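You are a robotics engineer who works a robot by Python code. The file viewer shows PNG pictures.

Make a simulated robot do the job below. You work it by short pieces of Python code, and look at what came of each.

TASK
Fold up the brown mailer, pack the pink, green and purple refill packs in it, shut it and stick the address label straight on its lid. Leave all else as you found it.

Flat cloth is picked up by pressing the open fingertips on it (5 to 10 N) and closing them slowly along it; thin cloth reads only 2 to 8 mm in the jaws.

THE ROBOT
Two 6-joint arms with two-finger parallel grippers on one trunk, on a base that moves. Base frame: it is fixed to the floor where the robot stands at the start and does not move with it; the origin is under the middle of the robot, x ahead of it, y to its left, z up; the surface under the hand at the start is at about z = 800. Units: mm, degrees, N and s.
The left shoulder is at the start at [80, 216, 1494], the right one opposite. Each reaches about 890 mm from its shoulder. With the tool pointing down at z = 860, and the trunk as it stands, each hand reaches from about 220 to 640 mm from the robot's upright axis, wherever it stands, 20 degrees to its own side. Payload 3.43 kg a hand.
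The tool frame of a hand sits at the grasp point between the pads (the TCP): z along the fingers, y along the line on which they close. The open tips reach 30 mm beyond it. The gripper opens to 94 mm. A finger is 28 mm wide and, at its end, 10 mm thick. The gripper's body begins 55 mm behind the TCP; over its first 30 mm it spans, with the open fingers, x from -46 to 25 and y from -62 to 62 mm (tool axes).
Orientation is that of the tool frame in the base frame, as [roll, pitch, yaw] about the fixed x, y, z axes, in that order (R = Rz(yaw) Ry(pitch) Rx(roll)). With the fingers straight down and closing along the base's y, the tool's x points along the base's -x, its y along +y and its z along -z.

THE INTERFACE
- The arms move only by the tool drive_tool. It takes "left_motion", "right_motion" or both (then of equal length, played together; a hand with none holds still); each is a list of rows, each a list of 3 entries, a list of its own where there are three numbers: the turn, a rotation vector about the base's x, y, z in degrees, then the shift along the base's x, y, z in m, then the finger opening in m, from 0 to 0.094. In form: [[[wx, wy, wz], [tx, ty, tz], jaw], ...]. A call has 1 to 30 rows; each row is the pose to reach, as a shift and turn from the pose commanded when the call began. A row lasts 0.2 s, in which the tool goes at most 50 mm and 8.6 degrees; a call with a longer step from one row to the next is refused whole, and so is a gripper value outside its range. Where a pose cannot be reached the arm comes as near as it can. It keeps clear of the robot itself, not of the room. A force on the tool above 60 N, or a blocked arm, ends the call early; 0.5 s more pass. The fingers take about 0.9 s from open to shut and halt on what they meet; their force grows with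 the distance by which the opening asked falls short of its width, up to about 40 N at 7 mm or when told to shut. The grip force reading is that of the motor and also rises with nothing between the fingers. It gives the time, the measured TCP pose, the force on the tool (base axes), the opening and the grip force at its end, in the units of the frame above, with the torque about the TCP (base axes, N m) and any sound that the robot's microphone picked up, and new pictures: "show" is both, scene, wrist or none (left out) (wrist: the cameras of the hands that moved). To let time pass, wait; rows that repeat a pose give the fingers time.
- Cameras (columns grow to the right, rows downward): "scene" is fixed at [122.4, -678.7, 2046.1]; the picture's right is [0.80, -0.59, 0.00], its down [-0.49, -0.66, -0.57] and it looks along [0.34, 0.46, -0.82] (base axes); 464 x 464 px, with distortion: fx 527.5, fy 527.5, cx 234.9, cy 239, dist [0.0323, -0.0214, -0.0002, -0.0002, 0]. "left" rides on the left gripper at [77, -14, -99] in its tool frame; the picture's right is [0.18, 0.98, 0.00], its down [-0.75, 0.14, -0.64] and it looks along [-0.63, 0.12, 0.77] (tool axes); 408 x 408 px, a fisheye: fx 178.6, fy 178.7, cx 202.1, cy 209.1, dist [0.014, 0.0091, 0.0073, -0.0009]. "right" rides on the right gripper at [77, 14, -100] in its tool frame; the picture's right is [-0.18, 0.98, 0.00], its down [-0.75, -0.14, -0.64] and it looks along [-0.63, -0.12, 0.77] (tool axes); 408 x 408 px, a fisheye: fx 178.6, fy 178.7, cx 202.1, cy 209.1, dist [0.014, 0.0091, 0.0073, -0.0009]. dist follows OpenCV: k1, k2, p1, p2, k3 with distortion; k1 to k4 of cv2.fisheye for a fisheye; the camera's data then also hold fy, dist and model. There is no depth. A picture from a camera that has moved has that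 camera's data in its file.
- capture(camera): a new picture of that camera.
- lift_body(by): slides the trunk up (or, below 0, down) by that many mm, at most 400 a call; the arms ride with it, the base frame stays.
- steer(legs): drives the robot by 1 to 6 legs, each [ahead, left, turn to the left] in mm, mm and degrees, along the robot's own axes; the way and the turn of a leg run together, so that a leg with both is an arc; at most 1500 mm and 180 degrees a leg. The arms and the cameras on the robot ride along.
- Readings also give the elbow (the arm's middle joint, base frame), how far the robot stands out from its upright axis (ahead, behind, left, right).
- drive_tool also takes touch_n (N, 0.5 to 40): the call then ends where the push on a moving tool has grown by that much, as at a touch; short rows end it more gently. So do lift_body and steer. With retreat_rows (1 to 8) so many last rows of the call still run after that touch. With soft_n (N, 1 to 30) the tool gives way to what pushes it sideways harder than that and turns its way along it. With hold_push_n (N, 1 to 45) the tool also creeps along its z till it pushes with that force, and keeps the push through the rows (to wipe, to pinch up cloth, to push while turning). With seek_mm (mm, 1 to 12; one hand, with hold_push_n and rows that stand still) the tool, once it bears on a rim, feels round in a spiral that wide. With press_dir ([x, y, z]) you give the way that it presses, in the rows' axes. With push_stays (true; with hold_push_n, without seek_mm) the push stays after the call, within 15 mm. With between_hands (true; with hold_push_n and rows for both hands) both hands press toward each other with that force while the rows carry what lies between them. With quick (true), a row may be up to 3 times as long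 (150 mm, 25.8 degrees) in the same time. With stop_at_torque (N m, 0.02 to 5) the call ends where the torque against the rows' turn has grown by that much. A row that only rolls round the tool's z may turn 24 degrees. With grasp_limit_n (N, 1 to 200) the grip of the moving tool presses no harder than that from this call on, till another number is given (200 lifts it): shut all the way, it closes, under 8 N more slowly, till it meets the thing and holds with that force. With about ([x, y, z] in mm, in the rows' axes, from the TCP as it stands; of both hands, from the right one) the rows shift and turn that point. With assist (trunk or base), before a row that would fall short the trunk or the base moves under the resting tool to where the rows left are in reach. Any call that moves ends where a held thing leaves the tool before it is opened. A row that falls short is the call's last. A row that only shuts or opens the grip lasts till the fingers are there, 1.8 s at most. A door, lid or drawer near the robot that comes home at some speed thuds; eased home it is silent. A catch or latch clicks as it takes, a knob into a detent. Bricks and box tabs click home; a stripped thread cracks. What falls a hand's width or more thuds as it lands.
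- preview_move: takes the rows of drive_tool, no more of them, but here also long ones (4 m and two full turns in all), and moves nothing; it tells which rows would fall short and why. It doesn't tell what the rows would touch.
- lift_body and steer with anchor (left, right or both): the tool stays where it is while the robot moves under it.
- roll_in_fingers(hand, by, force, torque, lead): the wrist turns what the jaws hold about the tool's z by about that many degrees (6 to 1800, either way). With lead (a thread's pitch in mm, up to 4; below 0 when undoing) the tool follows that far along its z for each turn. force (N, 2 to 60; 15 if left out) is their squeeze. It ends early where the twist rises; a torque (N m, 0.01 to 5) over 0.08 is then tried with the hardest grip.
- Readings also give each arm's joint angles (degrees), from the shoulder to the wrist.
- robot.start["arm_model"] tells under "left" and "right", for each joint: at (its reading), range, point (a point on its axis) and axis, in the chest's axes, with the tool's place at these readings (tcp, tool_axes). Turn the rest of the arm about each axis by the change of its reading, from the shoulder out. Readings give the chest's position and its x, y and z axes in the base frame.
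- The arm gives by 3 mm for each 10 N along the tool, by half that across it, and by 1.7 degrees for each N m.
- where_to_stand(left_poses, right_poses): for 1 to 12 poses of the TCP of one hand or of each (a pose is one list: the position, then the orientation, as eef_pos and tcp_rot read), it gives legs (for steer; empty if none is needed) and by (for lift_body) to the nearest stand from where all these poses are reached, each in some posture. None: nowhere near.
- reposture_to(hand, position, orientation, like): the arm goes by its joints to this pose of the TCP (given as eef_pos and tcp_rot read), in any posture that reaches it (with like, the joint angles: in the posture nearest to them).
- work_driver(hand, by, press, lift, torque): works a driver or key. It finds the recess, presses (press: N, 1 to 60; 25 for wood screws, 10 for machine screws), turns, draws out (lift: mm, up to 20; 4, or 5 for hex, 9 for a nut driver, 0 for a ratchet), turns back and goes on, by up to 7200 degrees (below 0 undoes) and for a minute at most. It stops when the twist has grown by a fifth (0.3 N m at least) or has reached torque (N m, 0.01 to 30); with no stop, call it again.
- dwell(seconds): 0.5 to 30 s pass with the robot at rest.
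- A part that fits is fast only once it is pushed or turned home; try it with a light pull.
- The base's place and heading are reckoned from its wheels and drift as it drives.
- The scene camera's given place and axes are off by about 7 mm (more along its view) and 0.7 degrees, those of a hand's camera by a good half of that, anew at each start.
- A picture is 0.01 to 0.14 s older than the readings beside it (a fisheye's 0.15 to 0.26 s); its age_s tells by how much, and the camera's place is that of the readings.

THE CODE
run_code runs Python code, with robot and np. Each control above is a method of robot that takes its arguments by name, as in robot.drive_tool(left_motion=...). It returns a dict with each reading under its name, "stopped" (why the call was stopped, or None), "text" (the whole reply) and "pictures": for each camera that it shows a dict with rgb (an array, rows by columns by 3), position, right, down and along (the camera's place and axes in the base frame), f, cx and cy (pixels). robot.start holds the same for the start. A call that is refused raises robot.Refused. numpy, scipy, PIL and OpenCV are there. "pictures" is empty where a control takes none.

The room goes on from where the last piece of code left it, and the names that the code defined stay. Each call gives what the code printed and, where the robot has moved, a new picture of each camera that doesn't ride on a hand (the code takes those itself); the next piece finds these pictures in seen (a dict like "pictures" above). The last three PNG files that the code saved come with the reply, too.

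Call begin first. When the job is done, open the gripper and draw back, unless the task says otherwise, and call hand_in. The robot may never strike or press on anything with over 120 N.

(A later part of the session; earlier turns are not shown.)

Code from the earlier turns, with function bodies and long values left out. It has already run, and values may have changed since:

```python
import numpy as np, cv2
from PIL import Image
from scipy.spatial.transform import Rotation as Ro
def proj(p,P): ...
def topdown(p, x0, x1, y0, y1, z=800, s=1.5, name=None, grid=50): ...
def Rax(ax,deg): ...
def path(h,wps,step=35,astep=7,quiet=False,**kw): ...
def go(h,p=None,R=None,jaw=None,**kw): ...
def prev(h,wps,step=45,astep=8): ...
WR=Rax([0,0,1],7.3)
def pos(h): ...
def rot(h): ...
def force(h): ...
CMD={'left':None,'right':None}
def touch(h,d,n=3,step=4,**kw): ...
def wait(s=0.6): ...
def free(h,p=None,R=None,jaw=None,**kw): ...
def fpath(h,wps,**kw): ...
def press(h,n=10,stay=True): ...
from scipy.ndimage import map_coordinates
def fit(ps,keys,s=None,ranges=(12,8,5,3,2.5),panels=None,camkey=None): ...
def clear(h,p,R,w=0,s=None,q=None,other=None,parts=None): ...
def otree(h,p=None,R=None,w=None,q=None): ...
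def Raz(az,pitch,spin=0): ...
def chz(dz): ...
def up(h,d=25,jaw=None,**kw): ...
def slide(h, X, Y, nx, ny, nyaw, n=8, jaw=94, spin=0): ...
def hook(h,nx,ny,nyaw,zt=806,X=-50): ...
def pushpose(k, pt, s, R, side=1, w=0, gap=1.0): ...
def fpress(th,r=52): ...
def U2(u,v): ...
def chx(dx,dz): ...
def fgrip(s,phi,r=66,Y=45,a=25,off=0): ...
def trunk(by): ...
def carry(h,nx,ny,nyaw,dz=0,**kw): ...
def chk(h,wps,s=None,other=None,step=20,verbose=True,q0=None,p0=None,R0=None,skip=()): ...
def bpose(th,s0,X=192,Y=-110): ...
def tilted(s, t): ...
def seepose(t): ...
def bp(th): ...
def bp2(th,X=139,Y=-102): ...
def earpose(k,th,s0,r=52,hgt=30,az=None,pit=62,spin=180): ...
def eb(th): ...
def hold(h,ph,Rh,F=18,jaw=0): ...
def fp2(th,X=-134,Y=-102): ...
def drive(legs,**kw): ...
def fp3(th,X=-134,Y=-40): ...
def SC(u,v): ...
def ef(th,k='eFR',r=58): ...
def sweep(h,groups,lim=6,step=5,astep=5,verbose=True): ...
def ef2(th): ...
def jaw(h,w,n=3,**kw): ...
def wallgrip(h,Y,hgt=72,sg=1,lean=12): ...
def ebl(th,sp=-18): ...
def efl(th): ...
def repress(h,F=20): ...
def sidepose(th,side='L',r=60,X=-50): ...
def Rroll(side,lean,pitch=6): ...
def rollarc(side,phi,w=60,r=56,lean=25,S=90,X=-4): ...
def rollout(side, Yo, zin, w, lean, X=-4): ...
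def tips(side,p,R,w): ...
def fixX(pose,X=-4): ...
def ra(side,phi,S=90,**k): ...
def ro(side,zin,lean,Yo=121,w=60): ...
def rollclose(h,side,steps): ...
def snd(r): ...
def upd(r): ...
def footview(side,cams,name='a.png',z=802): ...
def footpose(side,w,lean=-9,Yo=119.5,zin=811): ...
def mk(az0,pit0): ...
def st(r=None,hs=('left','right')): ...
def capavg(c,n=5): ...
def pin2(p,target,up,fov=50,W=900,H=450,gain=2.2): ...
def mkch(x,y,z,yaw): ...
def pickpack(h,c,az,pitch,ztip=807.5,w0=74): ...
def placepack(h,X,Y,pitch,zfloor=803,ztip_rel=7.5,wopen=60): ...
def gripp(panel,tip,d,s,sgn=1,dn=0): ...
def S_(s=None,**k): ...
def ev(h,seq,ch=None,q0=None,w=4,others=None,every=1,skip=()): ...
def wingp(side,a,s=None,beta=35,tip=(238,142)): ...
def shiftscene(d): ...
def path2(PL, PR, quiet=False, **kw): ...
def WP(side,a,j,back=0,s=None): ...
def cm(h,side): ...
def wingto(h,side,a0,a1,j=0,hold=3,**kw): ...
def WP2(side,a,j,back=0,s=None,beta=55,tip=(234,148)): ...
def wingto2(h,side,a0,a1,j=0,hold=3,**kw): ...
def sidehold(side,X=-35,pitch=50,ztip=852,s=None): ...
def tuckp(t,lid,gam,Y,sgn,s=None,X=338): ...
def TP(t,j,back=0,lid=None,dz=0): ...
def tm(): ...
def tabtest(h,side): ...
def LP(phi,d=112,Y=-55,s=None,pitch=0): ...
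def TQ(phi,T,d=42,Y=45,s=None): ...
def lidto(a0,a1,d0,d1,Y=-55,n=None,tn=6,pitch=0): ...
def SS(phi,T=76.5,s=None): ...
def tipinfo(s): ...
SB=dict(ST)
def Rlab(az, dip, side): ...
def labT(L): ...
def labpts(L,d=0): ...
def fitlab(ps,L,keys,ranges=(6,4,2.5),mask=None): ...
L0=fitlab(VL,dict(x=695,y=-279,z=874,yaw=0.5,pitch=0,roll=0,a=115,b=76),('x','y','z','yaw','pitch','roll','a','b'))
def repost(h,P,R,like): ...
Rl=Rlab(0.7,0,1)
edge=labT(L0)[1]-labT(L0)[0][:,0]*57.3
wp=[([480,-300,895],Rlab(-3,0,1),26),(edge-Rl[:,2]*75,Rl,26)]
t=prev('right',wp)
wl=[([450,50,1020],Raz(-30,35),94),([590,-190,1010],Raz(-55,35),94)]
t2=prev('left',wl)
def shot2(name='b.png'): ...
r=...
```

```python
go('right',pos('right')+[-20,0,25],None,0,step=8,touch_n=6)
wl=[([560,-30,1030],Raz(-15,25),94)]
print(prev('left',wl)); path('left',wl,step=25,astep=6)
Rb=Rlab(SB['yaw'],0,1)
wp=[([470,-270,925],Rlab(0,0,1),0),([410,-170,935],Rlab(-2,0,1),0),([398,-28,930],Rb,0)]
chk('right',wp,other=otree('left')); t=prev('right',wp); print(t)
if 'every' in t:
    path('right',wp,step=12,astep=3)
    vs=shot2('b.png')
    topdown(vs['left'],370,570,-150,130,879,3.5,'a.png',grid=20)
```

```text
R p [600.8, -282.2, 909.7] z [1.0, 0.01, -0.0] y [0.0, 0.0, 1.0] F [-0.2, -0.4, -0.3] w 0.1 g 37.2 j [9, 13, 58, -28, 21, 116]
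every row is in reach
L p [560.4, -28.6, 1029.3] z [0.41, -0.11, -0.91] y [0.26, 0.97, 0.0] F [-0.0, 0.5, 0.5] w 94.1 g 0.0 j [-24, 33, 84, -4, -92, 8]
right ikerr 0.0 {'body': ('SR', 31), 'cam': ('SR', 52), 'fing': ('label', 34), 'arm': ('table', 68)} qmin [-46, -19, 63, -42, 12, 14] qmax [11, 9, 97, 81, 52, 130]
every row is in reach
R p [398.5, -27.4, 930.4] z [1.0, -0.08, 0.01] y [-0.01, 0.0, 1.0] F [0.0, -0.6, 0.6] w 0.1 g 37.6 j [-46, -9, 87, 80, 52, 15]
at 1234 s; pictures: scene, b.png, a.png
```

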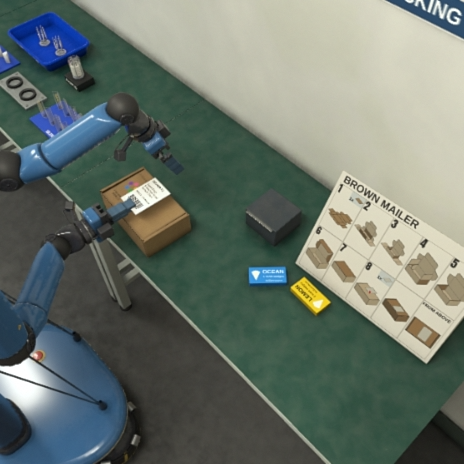

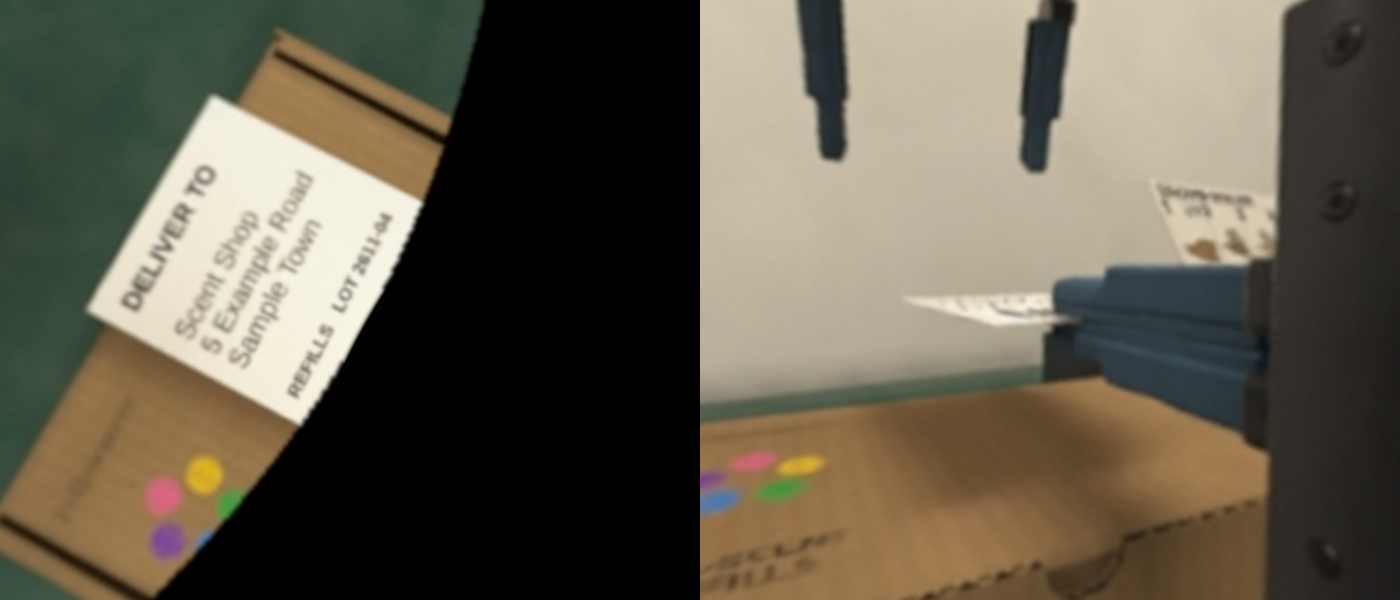

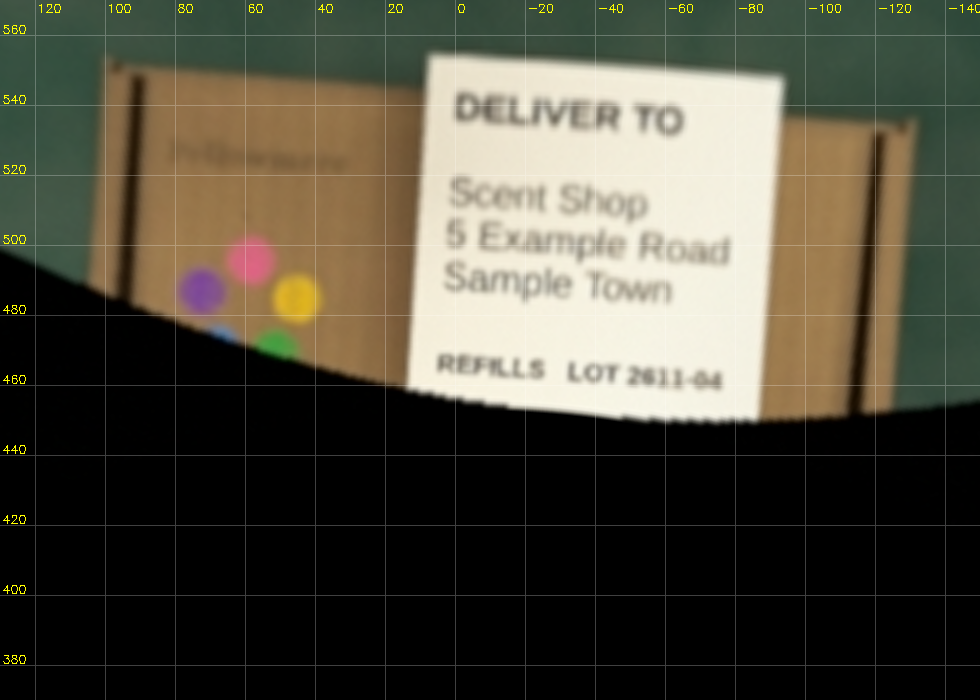

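```python
wl=[([515,-25,1000],Raz(-5,10),94)]
print(prev('left',wl)); chk('left',wl,other=otree('right')); path('left',wl,step=15,astep=5)
vs=shot2('b.png')
Rr,pr=rot('right'),pos('right')
c=pr+Rr[:,2]*(14+57.3)
mask=np.ones(96,bool); mask[72+6:72+18]=False
L1=fitlab([vs['left'],vs['right'],vs['scene']],dict(L0,x=c[0],y=c[1]+1,z=c[2],yaw=SB['yaw'],pitch=1,roll=0,a=114.5,b=76.5),('x','y','z','yaw','pitch','roll'),ranges=(5,3,2),mask=mask)
L1b=fitlab([vs['left'],vs['right']],L1,('x','y','z','yaw','pitch','roll'),ranges=(3,2),mask=mask)
a=topdown(vs['left'],370,570,-150,130,879,3.5,None,grid=20)
Image.fromarray(a).save('a.png')
PIC=vs; ST=fit([vs['left']],('x','y','yaw'),s=SB,ranges=(3,2.5),panels=['SL','SR','rL','rR','F','lid'])
im=cv2.resize(vs['right']['rgb'],None,fx=3,fy=3,interpolation=cv2.INTER_CUBIC)
for u in proj(vs['right'],labpts(L1b)[0]): cv2.circle(im,tuple(np.round(u*3+1).astype(int).tolist()),1,(255,0,0),-1)
Image.fromarray(np.rot90(im,1)[400:900,200:900]).resize((1400,1000)).save('c.png')
```

```text
every row is in reach
left ikerr 0.0 {'body': ('hand', 121), 'cam': ('hand', 95), 'fing': ('hand', 84), 'arm': ('hand', 118)} qmin [-26, 33, 79, -4, -104, 12] qmax [-25, 34, 82, -4, -96, 20]
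L p [515.4, -23.9, 1000.3] z [0.17, -0.01, -0.99] y [0.08, 1.0, 0.01] F [0.9, 0.3, -0.4] w 94.1 g 0.0 j [-26, 34, 80, -4, -104, 20]
{'x': 468.6, 'y': -32.7, 'z': 928.9, 'yaw': -3.9, 'pitch': 0.2, 'roll': -0.7} 199 0.3
{'x': 468.6, 'y': -32.9, 'z': 928.6, 'yaw': -3.8, 'pitch': 0.1, 'roll': -0.2} 142 0.18
{'x': 471.1, 'y': -10.0, 'yaw': -4.5} n 337 med 0.43
at 1236 s; pictures: scene, b.png, a.png, c.png
```

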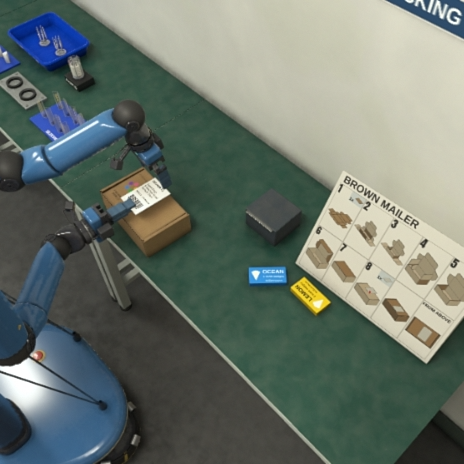

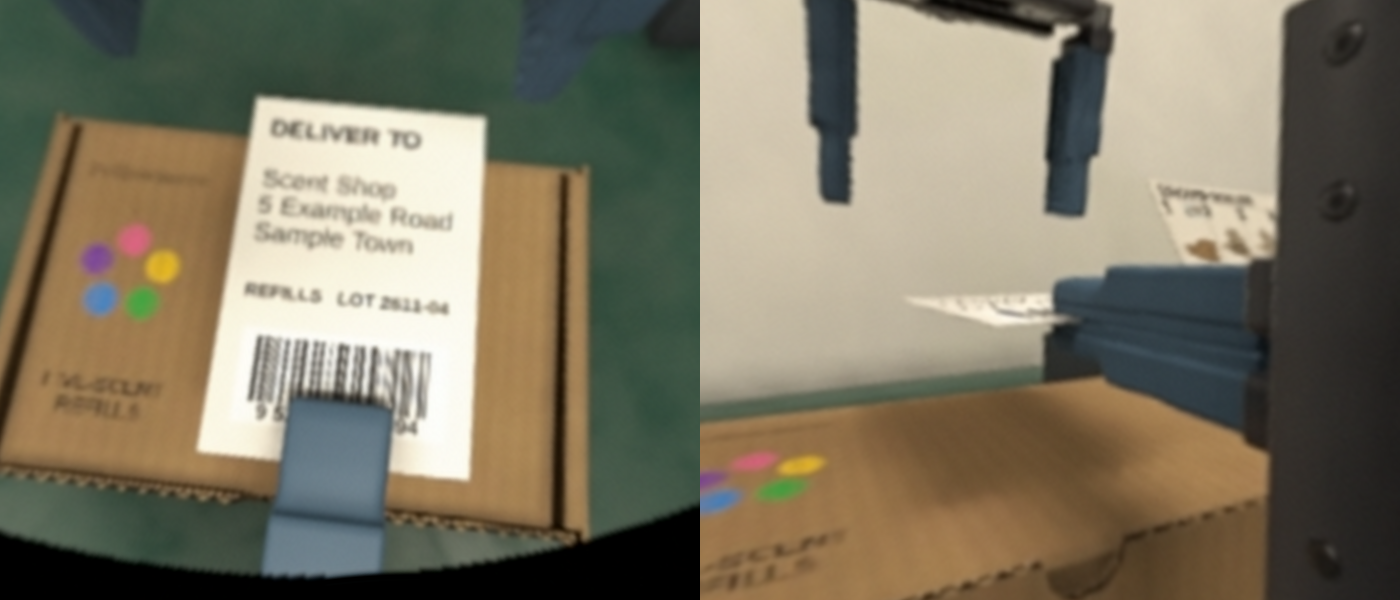

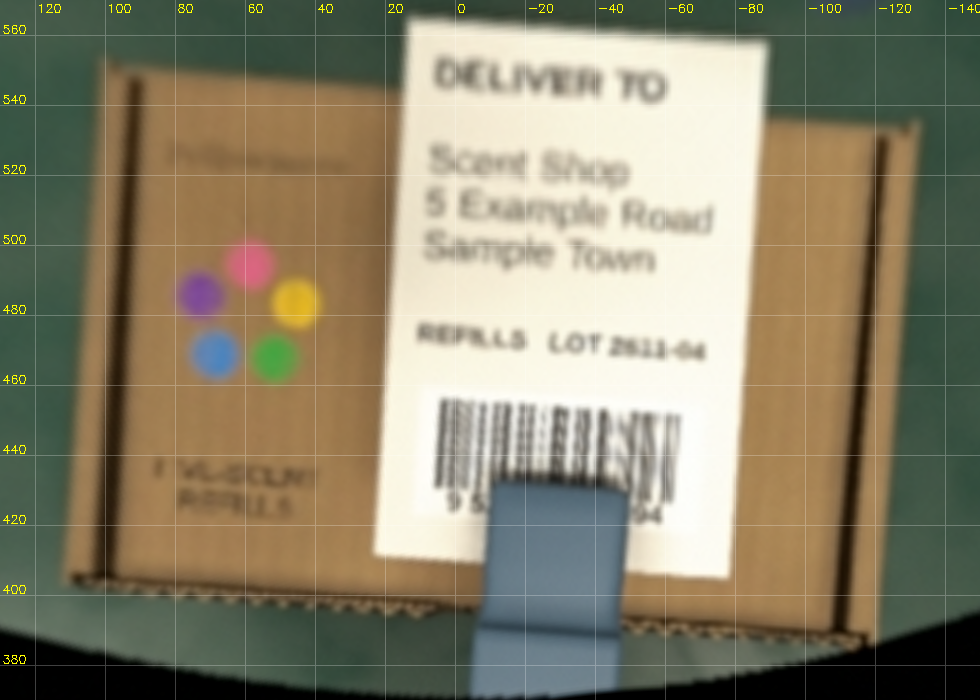

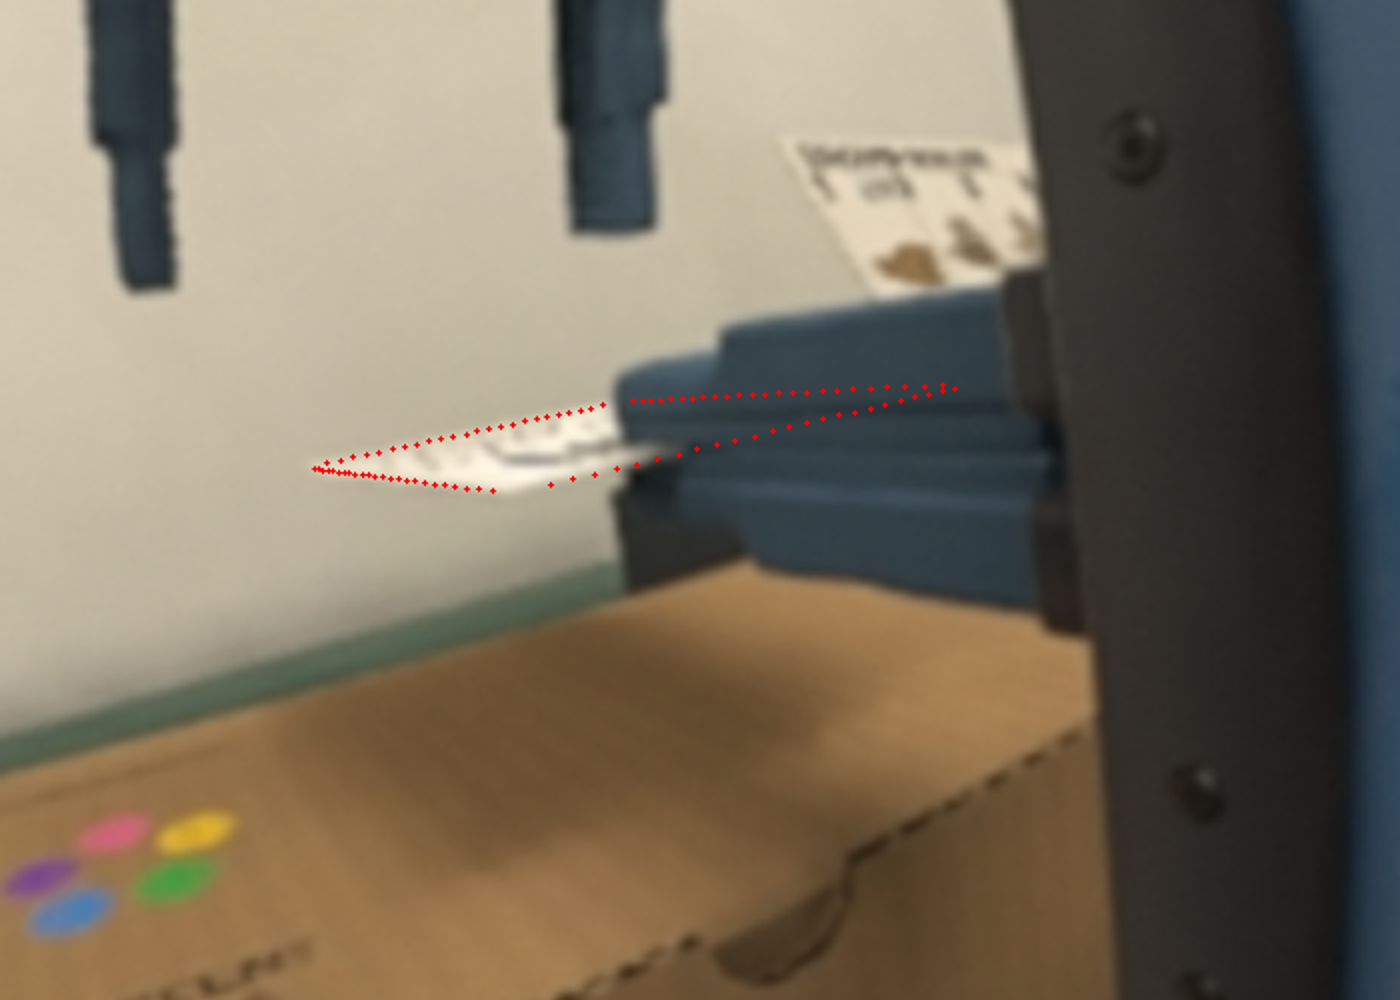

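```python
RLb,cLb=labT(L1b); Rrel=Rr.T@RLb; crel=Rr.T@(cLb-pr)
print(np.round(crel,1),np.round(Rrel,3))
YAW=-4.5; Rz=Rax([0,0,1],YAW); CT=np.array([469,-10,0.])+Rz@[0,-22,0]
def labpose(theta,zfar,dx=0,dy=0,dyaw=0):
    Rz_=Rax([0,0,1],YAW+dyaw); Rlab_=Rz_@Rax([0,1,0],theta); far=CT+Rz_@[57.2+dx,dy,0]; far[2]=zfar
    c=far-Rlab_[:,0]*57.2; Rt=Rlab_@Rrel.T; return c-Rt@crel,Rt
ST.update(x=470.5,y=-10,yaw=YAW)
p,R=labpose(12,879); print(np.round(p,1),np.round(R[:,2],2),clear('right',p,R,0),clear('right',p,R,8))
wp=[labpose(12,905)+(0,),labpose(12,882)+(0,)]
print(prev('right',wp)); path('right',wp[:1],step=6,astep=2); path('right',wp[1:],step=3,touch_n=4)
vs=shot2('b.png')
def curlab():
    R=rot('right')@Rrel; c=pos('right')+rot('right')@crel; e=Ro.from_matrix(R).as_euler('ZYX',degrees=True)
    return dict(L1b,x=c[0],y=c[1],z=c[2],yaw=e[0],pitch=e[1],roll=e[2])
Lp=curlab(); print({k:round(float(v),1) for k,v in Lp.items()})
L2=fitlab([vs['left'],vs['right']],Lp,('x','y','z','yaw','pitch','roll'),ranges=(4,3,2),mask=mask)
R2,c2=labT(L2); print('far corners',np.round(c2+R2@[57.2,38,0],1),np.round(c2+R2@[57.2,-38,0],1),'target far',np.round(CT+Rz@[57.2,0,0],1))
topdown(vs['left'],370,570,-150,130,879,3.5,'a.png',grid=20)
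```

```text
[ 0.4 -2.2 70.3] [[ 0.012  1.     0.004]
 [-0.006 -0.004  1.   ]
 [ 1.    -0.012  0.006]]
[400.4 -26.3 907.3] [ 0.98 -0.09 -0.2 ] {'body': ('T', 56), 'cam': ('T', 90), 'fing': ('lid', 11)} {'body': ('T', 56), 'cam': ('T', 90), 'fing': ('lid', 7)}
every row is in reach
R p [400.8, -26.2, 935.1] z [0.98, -0.08, -0.2] y [0.2, -0.02, 0.98] F [-0.8, -0.2, 0.3] w 0.1 g 36.9 j [-45, -10, 96, 102, 50, -6]
R p [401.8, -27.7, 911.5] z [0.98, -0.08, -0.2] y [0.2, -0.02, 0.98] F [-0.2, -0.9, -0.2] w 0.1 g 37.3 j [-45, -9, 91, 99, 50, 0]
{'x': 470.0, 'y': -33.1, 'z': 895.4, 'yaw': -4.2, 'pitch': 11.8, 'roll': -0.0, 'a': 114.5, 'b': 76.5}
{'x': 469.8, 'y': -31.6, 'z': 896.3, 'yaw': -4.2, 'pitch': 11.7, 'roll': -0.2} 144 0.21
far corners [528.4   2.2 884.6] [522.9 -73.6 884.8] target far [524.3 -36.4   0. ]
at 1240 s; pictures: scene, b.png, a.png
```

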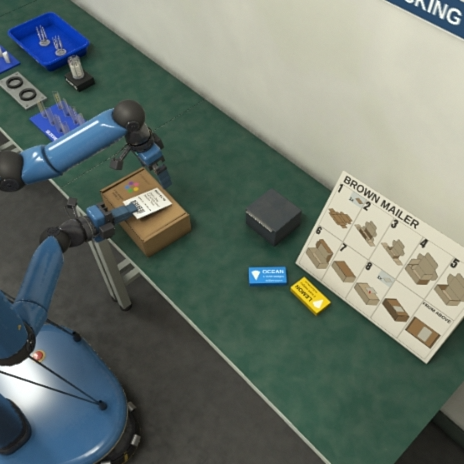

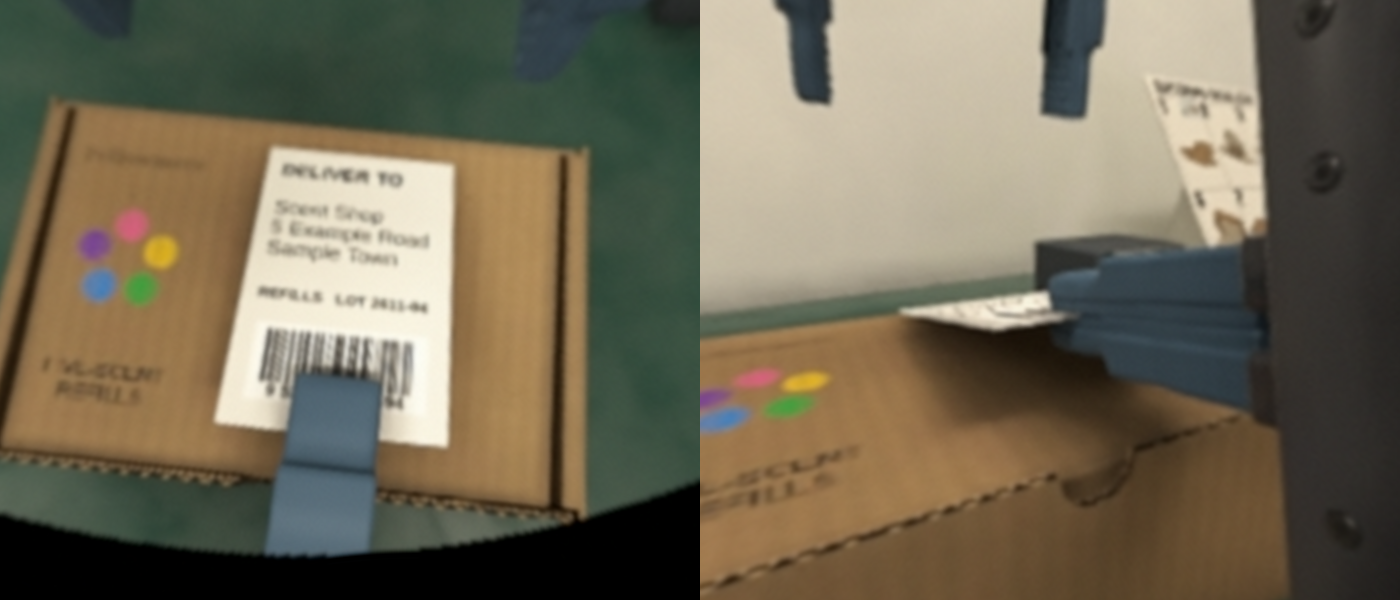

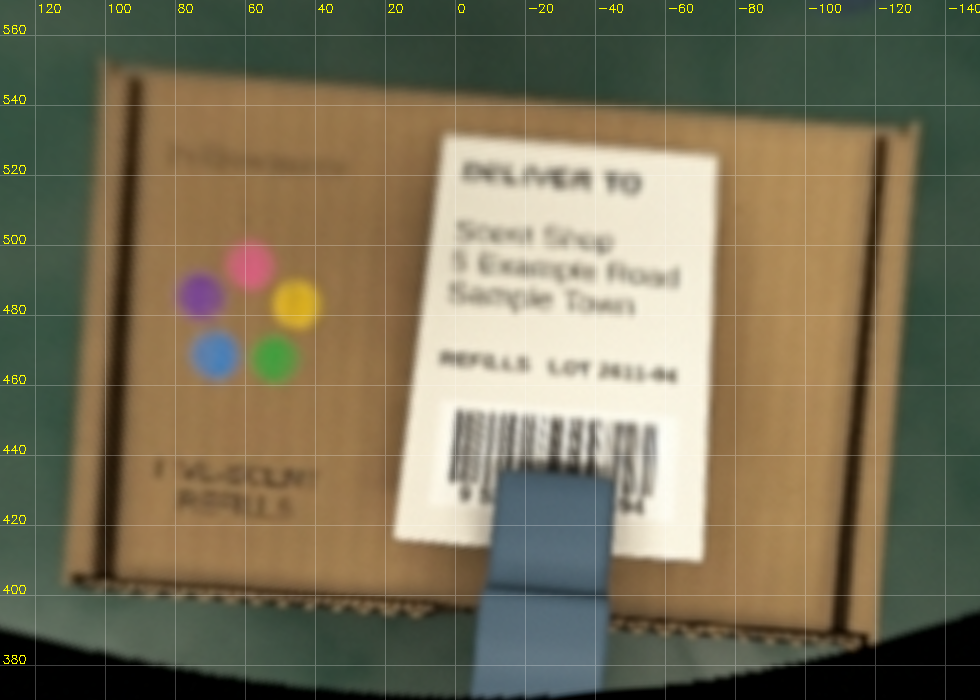

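```python
def relfit(v):
    Lp=curlab(); R,c=labT(Lp); out=[]
    # far-left corner region: measure label pitch relative to the tool, pivot at the grip
    best=None; g=cv2.GaussianBlur(np.asarray(v['rgb'],np.float32)[...,2],(0,0),0.6)
    X,Y=np.meshgrid(np.linspace(-20,55,16),np.linspace(0,36,8)); P=np.c_[X.ravel()+50,Y.ravel(),0*X.ravel()]
    A=np.arange(-6,6.01,.1); sc=[]
    for a in A:
        uv=proj(v,(P@Rax([0,1,0],a).T-[50,0,0])@R.T+c); sc.append(map_coordinates(g,[uv[:,1],uv[:,0]],order=1).mean())
    sc=np.array(sc); w=np.maximum(sc-0.5*(sc.max()+sc.min()),0); return round(float((A*w).sum()/w.sum()),2)
print('ref',relfit(vs['right']))
for zf in (880.5,879,877.5,876.5):
    p,R=labpose(12,zf,dx=-0.5,dyaw=-0.2)
    r=path('right',[(p,R,0)]*3,step=1.5,quiet=True,touch_n=4); r2=wait(0.6); v=capavg('right',2)
    Lp=curlab(); R2,c2=labT(Lp); a=relfit(v)
    print(zf,'far',np.round(c2+R2[:,0]*57.2,1),'yaw',round(Lp['yaw'],2),'rel',a,'F',np.round(WR.T@r2['right_mean force'],2),r2['right_wrist_torque'],r['stopped'])
    if r['stopped'] or r2['right_mean force'][2]>0.6: break
vs=shot2('b.png')
```

```text
ref -0.3
880.5 far [525.  -36.8 879.9] yaw -4.73 rel -1.08 F [-0.05 -0.14 -0.14] [0.04, 0.02, 0.01] None
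879 far [523.8 -37.6 879.4] yaw -4.73 rel -0.49 F [0.16 0.14 0.01] [0.0, -0.02, -0.01] None
877.5 far [524.1 -37.8 878.8] yaw -4.73 rel 0.36 F [ 0.13 -0.2  -0.07] [-0.05, 0.01, -0.01] None
876.5 far [524.3 -37.1 878.1] yaw -4.73 rel -0.85 F [-0.2  -0.06  1.2 ] [-0.02, -0.1, 0.03] None
at 1247 s; pictures: scene, b.png
```

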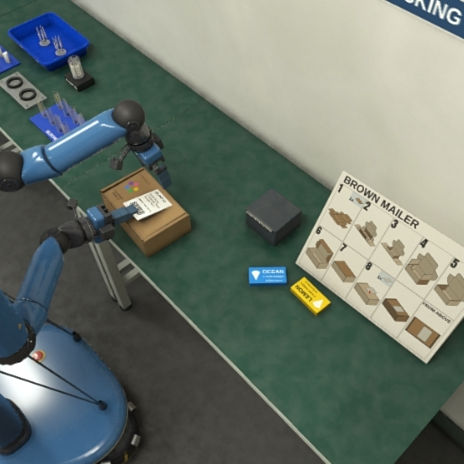

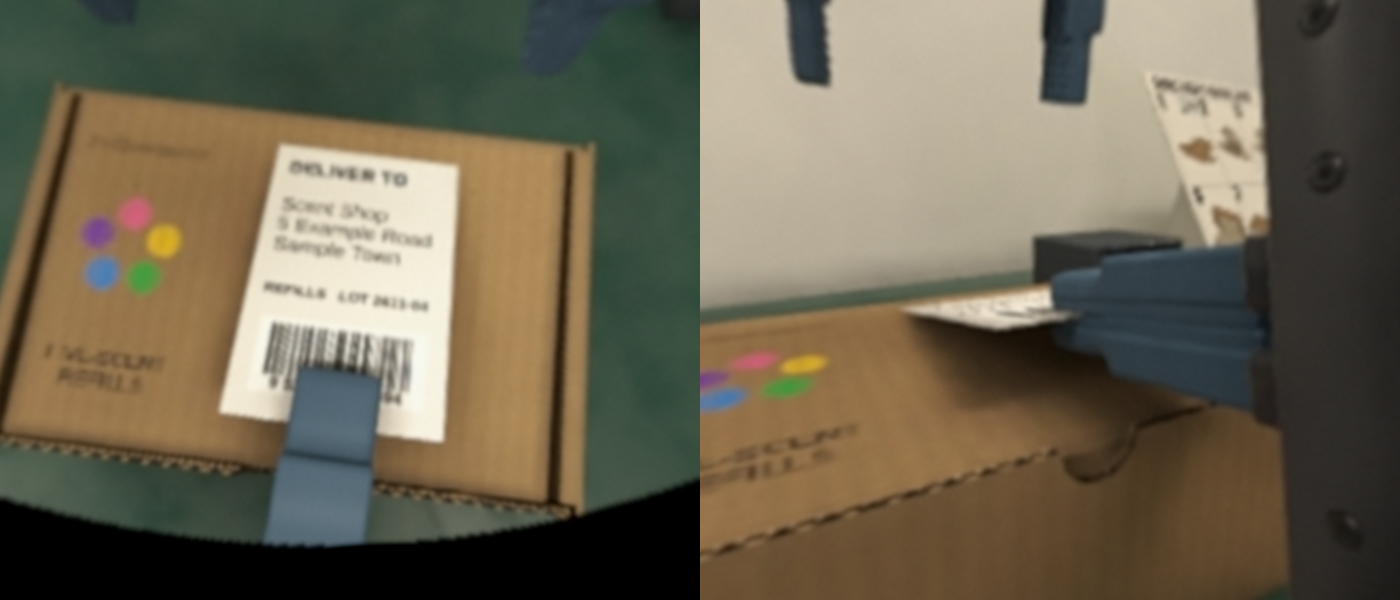

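```python
Rp=Raz(YAW,6); cp=CT+Rz@[57.2-9,0,0]; cp[2]=880.6
Pp=cp-Rp@[14,0,30]; print(np.round(Pp,1))
wl=[(Pp+[0,0,45],Rp,0),(Pp+[0,0,8],Rp,0)]
CMD['left']=None; chk('left',wl,other=otree('right')); print(prev('left',wl))
path('left',wl[:1],step=10); jaw('left',0,4); path('left',wl[1:],step=5,touch_n=4)
vs=shot2('a.png')
r=go('left',Pp+[0,0,-3],Rp,0,step=1,touch_n=2.5)
vs=shot2('b.png'); st()
```

```text
[526.1 -36.6 911.9]
left ikerr 0.0 {'body': ('hand', 89), 'cam': ('hand', 61), 'fing': ('lid', 10), 'arm': ('hand', 102)} qmin [-26, 35, 60, -3, -102, 20] qmax [-26, 37, 75, -2, -91, 21]
every row is in reach
L p [525.7, -37.2, 955.8] z [0.1, -0.01, -0.99] y [0.08, 1.0, -0.0] F [0.7, 0.3, -0.4] w 0.1 g 30.9 j [-26, 37, 66, -2, -97, 21]
L p [524.9, -37.2, 918.2] z [0.11, -0.01, -0.99] y [0.08, 1.0, -0.0] F [-0.3, -0.2, -0.2] w 0.1 g 30.4 j [-26, 37, 60, -2, -91, 21]
L p [526.3, -36.1, 914.0] z [0.11, -0.01, -0.99] y [0.08, 1.0, -0.0] F [1.0, -0.6, 1.2] w 0.1 g 30.7 j [-26, 37, 59, -2, -90, 21]
  NOTE: stopped in row 7 (left hand): the force on the tool changed by as much as was asked; the commanded pose now lies on the row's line, as far along as the tool got
L p [526.3, -36.0, 914.0] z [0.11, -0.01, -0.99] y [0.08, 1.0, -0.0] F [-0.2, 0.1, 1.8] w 0.1 g 31.2 j [-26, 37, 59, -2, -90, 21]
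R p [400.3, -26.5, 905.6] z [0.98, -0.09, -0.2] y [0.2, -0.02, 0.98] F [-0.1, -0.1, 1.3] w 0.1 g 37.3 j [-46, -8, 90, 98, 50, 2]
at 1254 s; pictures: scene, a.png, b.png
```

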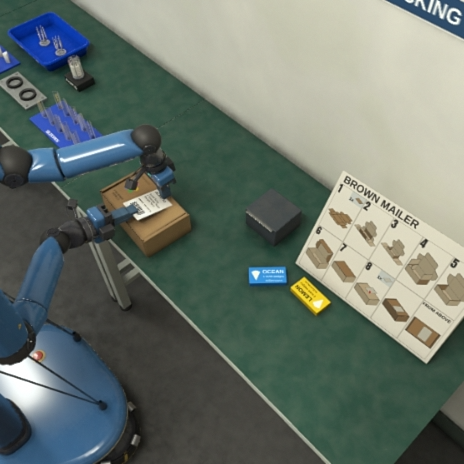

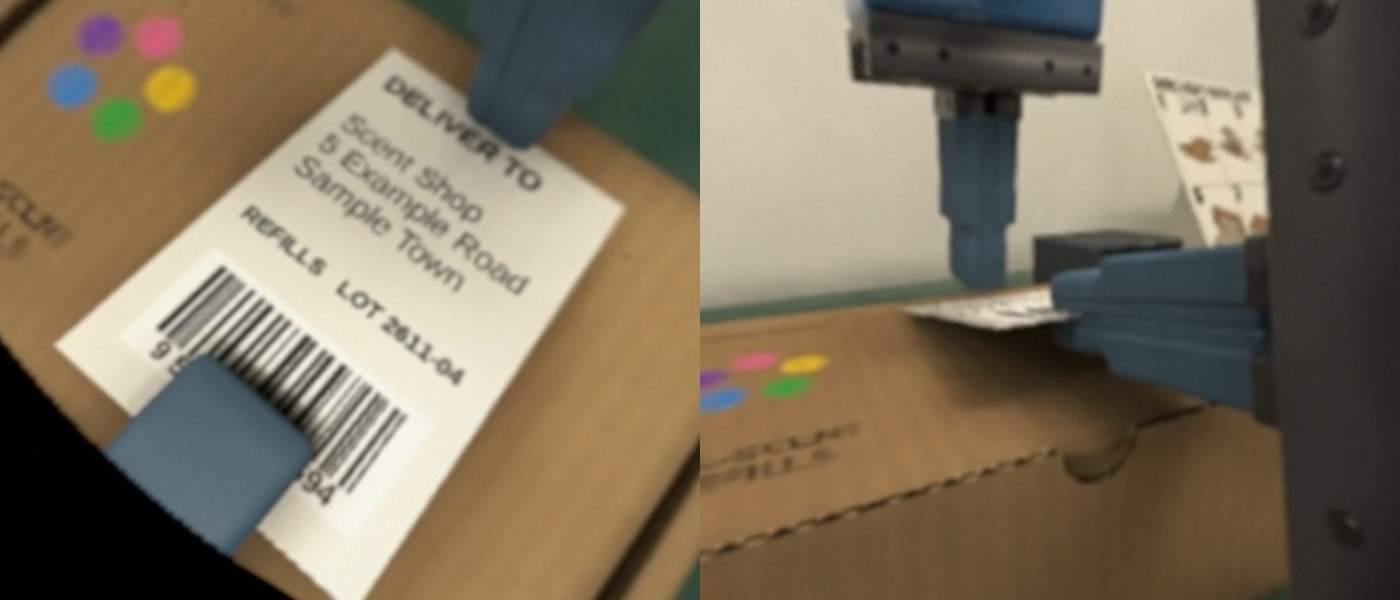

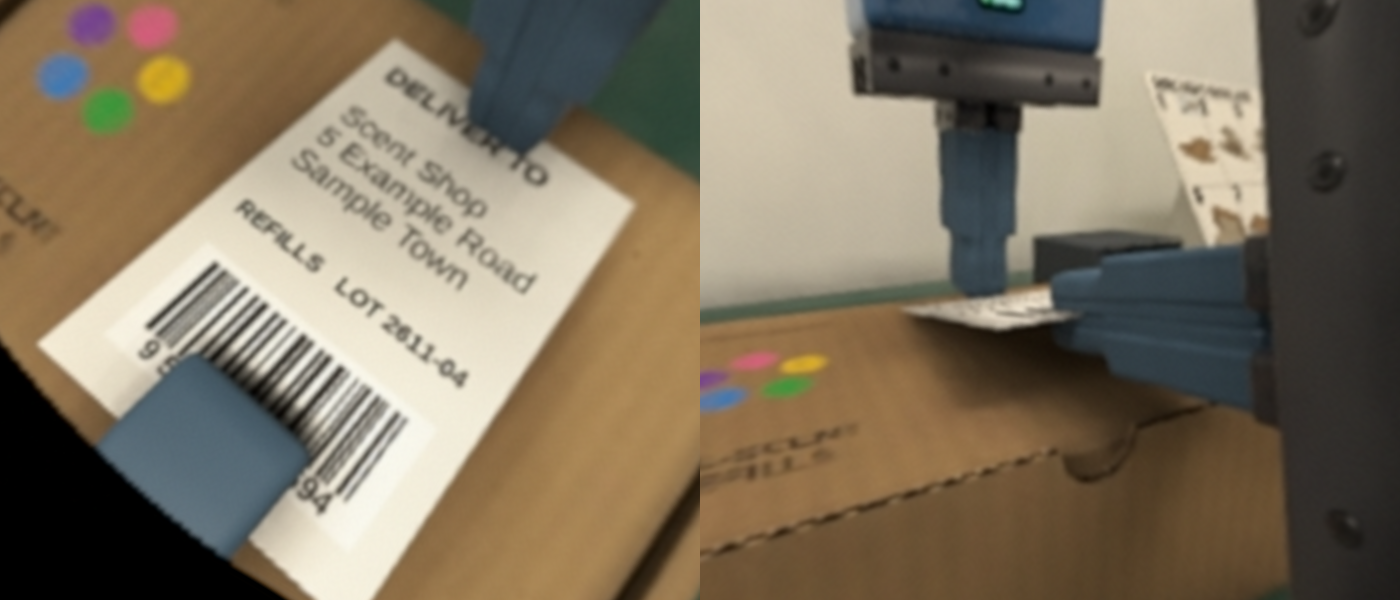

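```python
press('left',5)
pr0,Rr0=pos('right'),rot('right'); CMD['right']=None
r=path('right',[(pr0+[0,0,0.5],Rr0,7)]*4); st()
vs=shot2('a.png')
r=path('right',[(pr0-Rr0[:,2]*10+[0,0,-1],Rr0,7),(pr0-Rr0[:,2]*20+[0,0,-3],Rr0,7),(pr0-Rr0[:,2]*45,Rr0,7)],step=1.5); st()
vs=shot2('b.png')
```

```text
L p [526.4, -36.1, 913.8] z [0.11, -0.01, -0.99] y [0.08, 1.0, -0.0] F [-0.5, 0.3, 4.7] w 0.1 g 31.0 j [-26, 37, 59, -2, -90, 21]
R p [400.4, -26.4, 905.8] z [0.98, -0.09, -0.2] y [0.2, -0.02, 0.98] F [0.4, 0.1, -1.5] w 6.2 g 0.5 j [-46, -8, 90, 98, 50, 1]
L p [526.4, -36.1, 913.6] z [0.11, -0.01, -0.99] y [0.08, 1.0, -0.0] F [-0.5, 1.3, 5.7] w 0.1 g 31.5 j [-26, 37, 58, -2, -90, 21]
R p [400.4, -26.4, 905.8] z [0.98, -0.09, -0.2] y [0.2, -0.02, 0.98] F [0.4, 0.1, -1.5] w 6.2 g 0.5 j [-46, -8, 90, 98, 50, 1]
R p [356.5, -23.2, 913.7] z [0.98, -0.09, -0.2] y [0.2, -0.02, 0.98] F [1.0, 0.6, -0.2] w 6.1 g 0.1 j [-53, -12, 95, 99, 58, 2]
L p [524.6, -36.8, 911.9] z [0.11, -0.01, -0.99] y [0.08, 1.0, -0.0] F [-0.5, 0.6, 5.2] w 0.1 g 31.0 j [-26, 37, 58, -2, -89, 21]
R p [356.5, -23.2, 913.7] z [0.98, -0.09, -0.2] y [0.2, -0.02, 0.98] F [1.0, 0.6, -0.2] w 6.1 g 0.1 j [-53, -12, 95, 99, 58, 2]
at 1265 s; pictures: scene, a.png, b.png
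```

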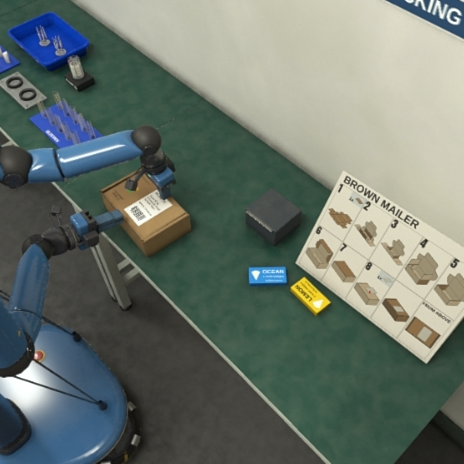

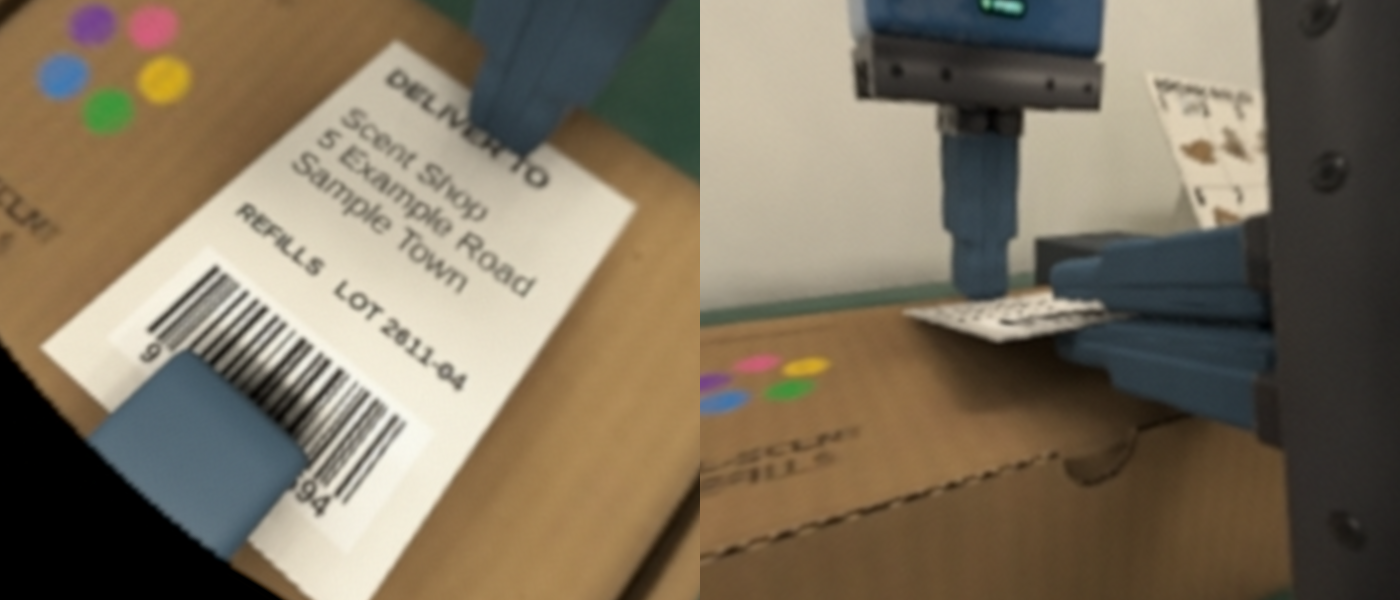

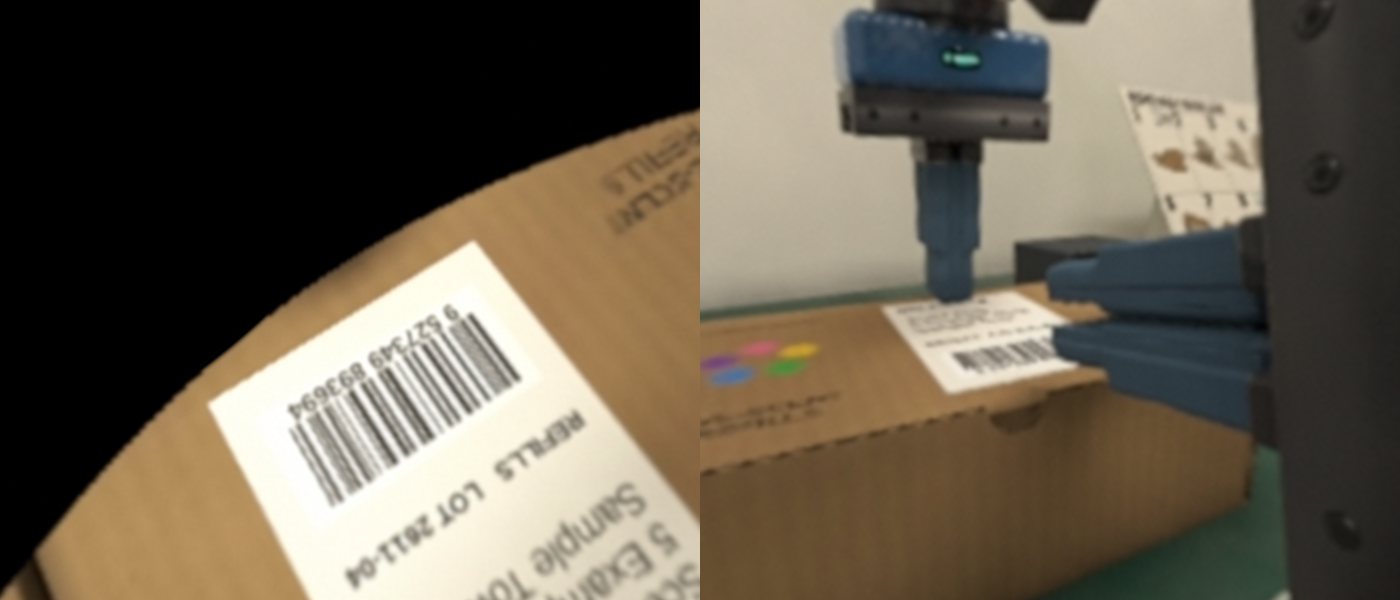

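```python
up('left',25)
go('left',[500,-22,975],Raz(-5,8),94,step=15)
fpath('right',[([345,-120,935],Rlab(-3,8,1),7)],step=15)
wait(0.7); v=capavg('left',4); v['rgb']=v['rgb'].astype(np.uint8)
def measure(v,name='a.png'):
    L=fitlab([v],dict(L1b,x=467.3,y=-32,z=879,yaw=YAW,pitch=0,roll=0),('x','y','yaw','a','b'),ranges=(5,3,2))
    im=topdown(v,370,570,-150,130,879,3.5,name,grid=20); g=cv2.GaussianBlur(topdown(v,370,570,-150,130,879,3.5,None,grid=0).astype(np.float32).mean(2),(0,0),1.5)
    xs=np.arange(410,525,3.); res=[]
    for y0 in (95.5,-115.5):
        ys=[]
        for x in xs:
            yc=y0-(x-469)*0.0787; o=np.arange(-7,7.01,.1); pr_=map_coordinates(g,[np.full(len(o),(570-x)*3.5),(130-yc-o)*3.5],order=1); w=np.maximum(0.5*(pr_.min()+np.median(pr_))-pr_,0); ys.append(yc+(o*w).sum()/w.sum())
        k=np.polyfit(xs-469,ys,1); res.append((round(float(np.degrees(np.arctan(k[0]))),2),round(float(k[1]),1)))
    print('gaps (yaw, y at x=469)',res,'box yaw',np.mean([r[0] for r in res]).round(2),'label yaw',round(L['yaw'],2),'label off centre',round(L['y']+(L['x']-469)*0.0787-np.mean([r[1] for r in res]),1)); return L
L3=measure(v)
```

```text
L p [525.7, -37.1, 934.5] z [0.11, -0.01, -0.99] y [0.08, 1.0, -0.0] F [0.5, 0.2, 0.5] w 0.1 g 31.2 j [-26, 37, 62, -2, -94, 21]
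L p [500.8, -22.2, 973.4] z [0.14, -0.01, -0.99] y [0.08, 1.0, -0.0] F [-0.3, -0.6, -0.4] w 93.6 g 0.1 j [-26, 31, 79, -3, -102, 20]
R p [345.5, -120.8, 934.9] z [0.99, -0.05, -0.14] y [0.14, -0.0, 0.99] F [0.2, -0.3, -0.3] w 6.1 g 0.1 j [-36, -26, 107, 92, 39, 4]
{'x': 469.3, 'y': -31.7, 'yaw': -4.8, 'a': 114.0, 'b': 75.2} 101 0.11
gaps (yaw, y at x=469) [(-3.46, 96.3), (-5.29, -115.8)] box yaw -4.38 label yaw -4.76 label off centre -22.0
at 1269 s; pictures: scene, a.png
```

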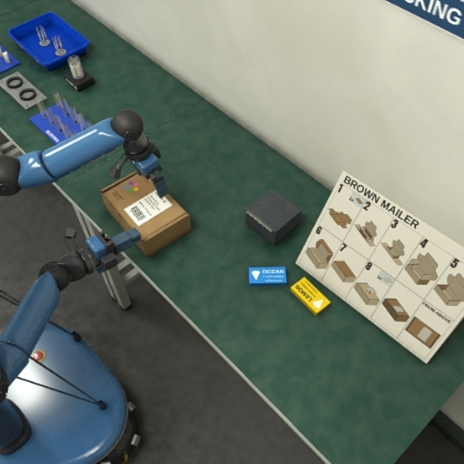

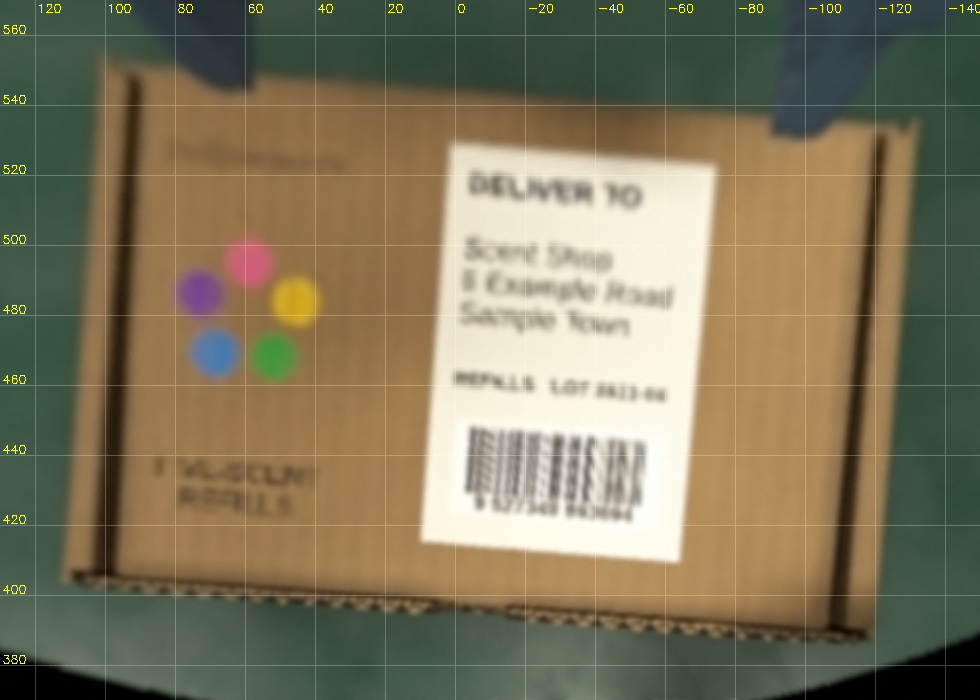

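```python
Rp=Raz(YAW,0); C=np.array([L3['x'],L3['y'],0.])
go('left',C+[0,0,935],Rp,0,step=15); jaw('left',0,4)
for X,Y in ((0,0),(41,26),(41,0),(41,-26),(0,-26),(-41,-26),(-41,0),(-41,26),(0,26)):
    P=C+Rz@[X,Y,0]
    free('left',P+[0,0,917],Rp,0,step=12,quiet=True)
    r=go('left',P+[0,0,905],Rp,0,step=1.5,touch_n=3,quiet=True)
    r=upd(robot.drive_tool(left_motion=[[[0,0,0],[0,0,0],0]]*10,hold_push_n=10)); CMD['left']=None
    print((X,Y),np.round(pos('left')-[0,0,30],1),np.round(force('left'),1),r['stopped'])
    up('left',9,quiet=True)
free('left',[500,-22,975],Raz(-5,8),94,step=15)
wait(0.7); v=capavg('left',4); v['rgb']=v['rgb'].astype(np.uint8); L4=measure(v)
```

```text
L p [469.9, -32.4, 932.4] z [-0.01, 0.0, -1.0] y [0.07, 1.0, -0.0] F [-1.0, -0.3, 0.4] w 0.0 g 27.5 j [-27, 31, 72, 0, -104, 23]
(0, 0) [469.4 -31.8 879.6] [-2.1  1.4  8.6] None
(41, 26) [511.5 -10.7 879.8] [-2.4  0.4 10.3] None
(41, 0) [509.4 -33.8 879.1] [-1.6  2.2  9.9] None
(41, -26) [507.9 -61.9 879.1] [-0.5 -0.   9.3] None
(0, -26) [465.7 -57.3 879.5] [-2.1  2.   9.7] None
(-41, -26) [426.1 -56.  878.2] [-1.8  1.8  9.8] None
(-41, 0) [427.1 -28.5 878.7] [-2.3  1.1 11.3] None
(-41, 26) [431.2  -2.6 878.4] [-2.9  2.2 10. ] None
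(0, 26) [472.1  -5.9 879.2] [-3.6  1.5 10.5] None
L p [500.1, -21.5, 974.0] z [0.14, -0.02, -0.99] y [0.08, 1.0, -0.01] F [0.8, -0.5, -0.7] w 93.9 g 0.1 j [-26, 31, 80, -3, -103, 20]
{'x': 468.2, 'y': -31.6, 'yaw': -4.8, 'a': 114.2, 'b': 75.4} 101 0.12
gaps (yaw, y at x=469) [(-3.5, 96.5), (-5.26, -115.7)] box yaw -4.38 label yaw -4.75 label off centre -22.0
at 1327 s; pictures: scene, a.png
```

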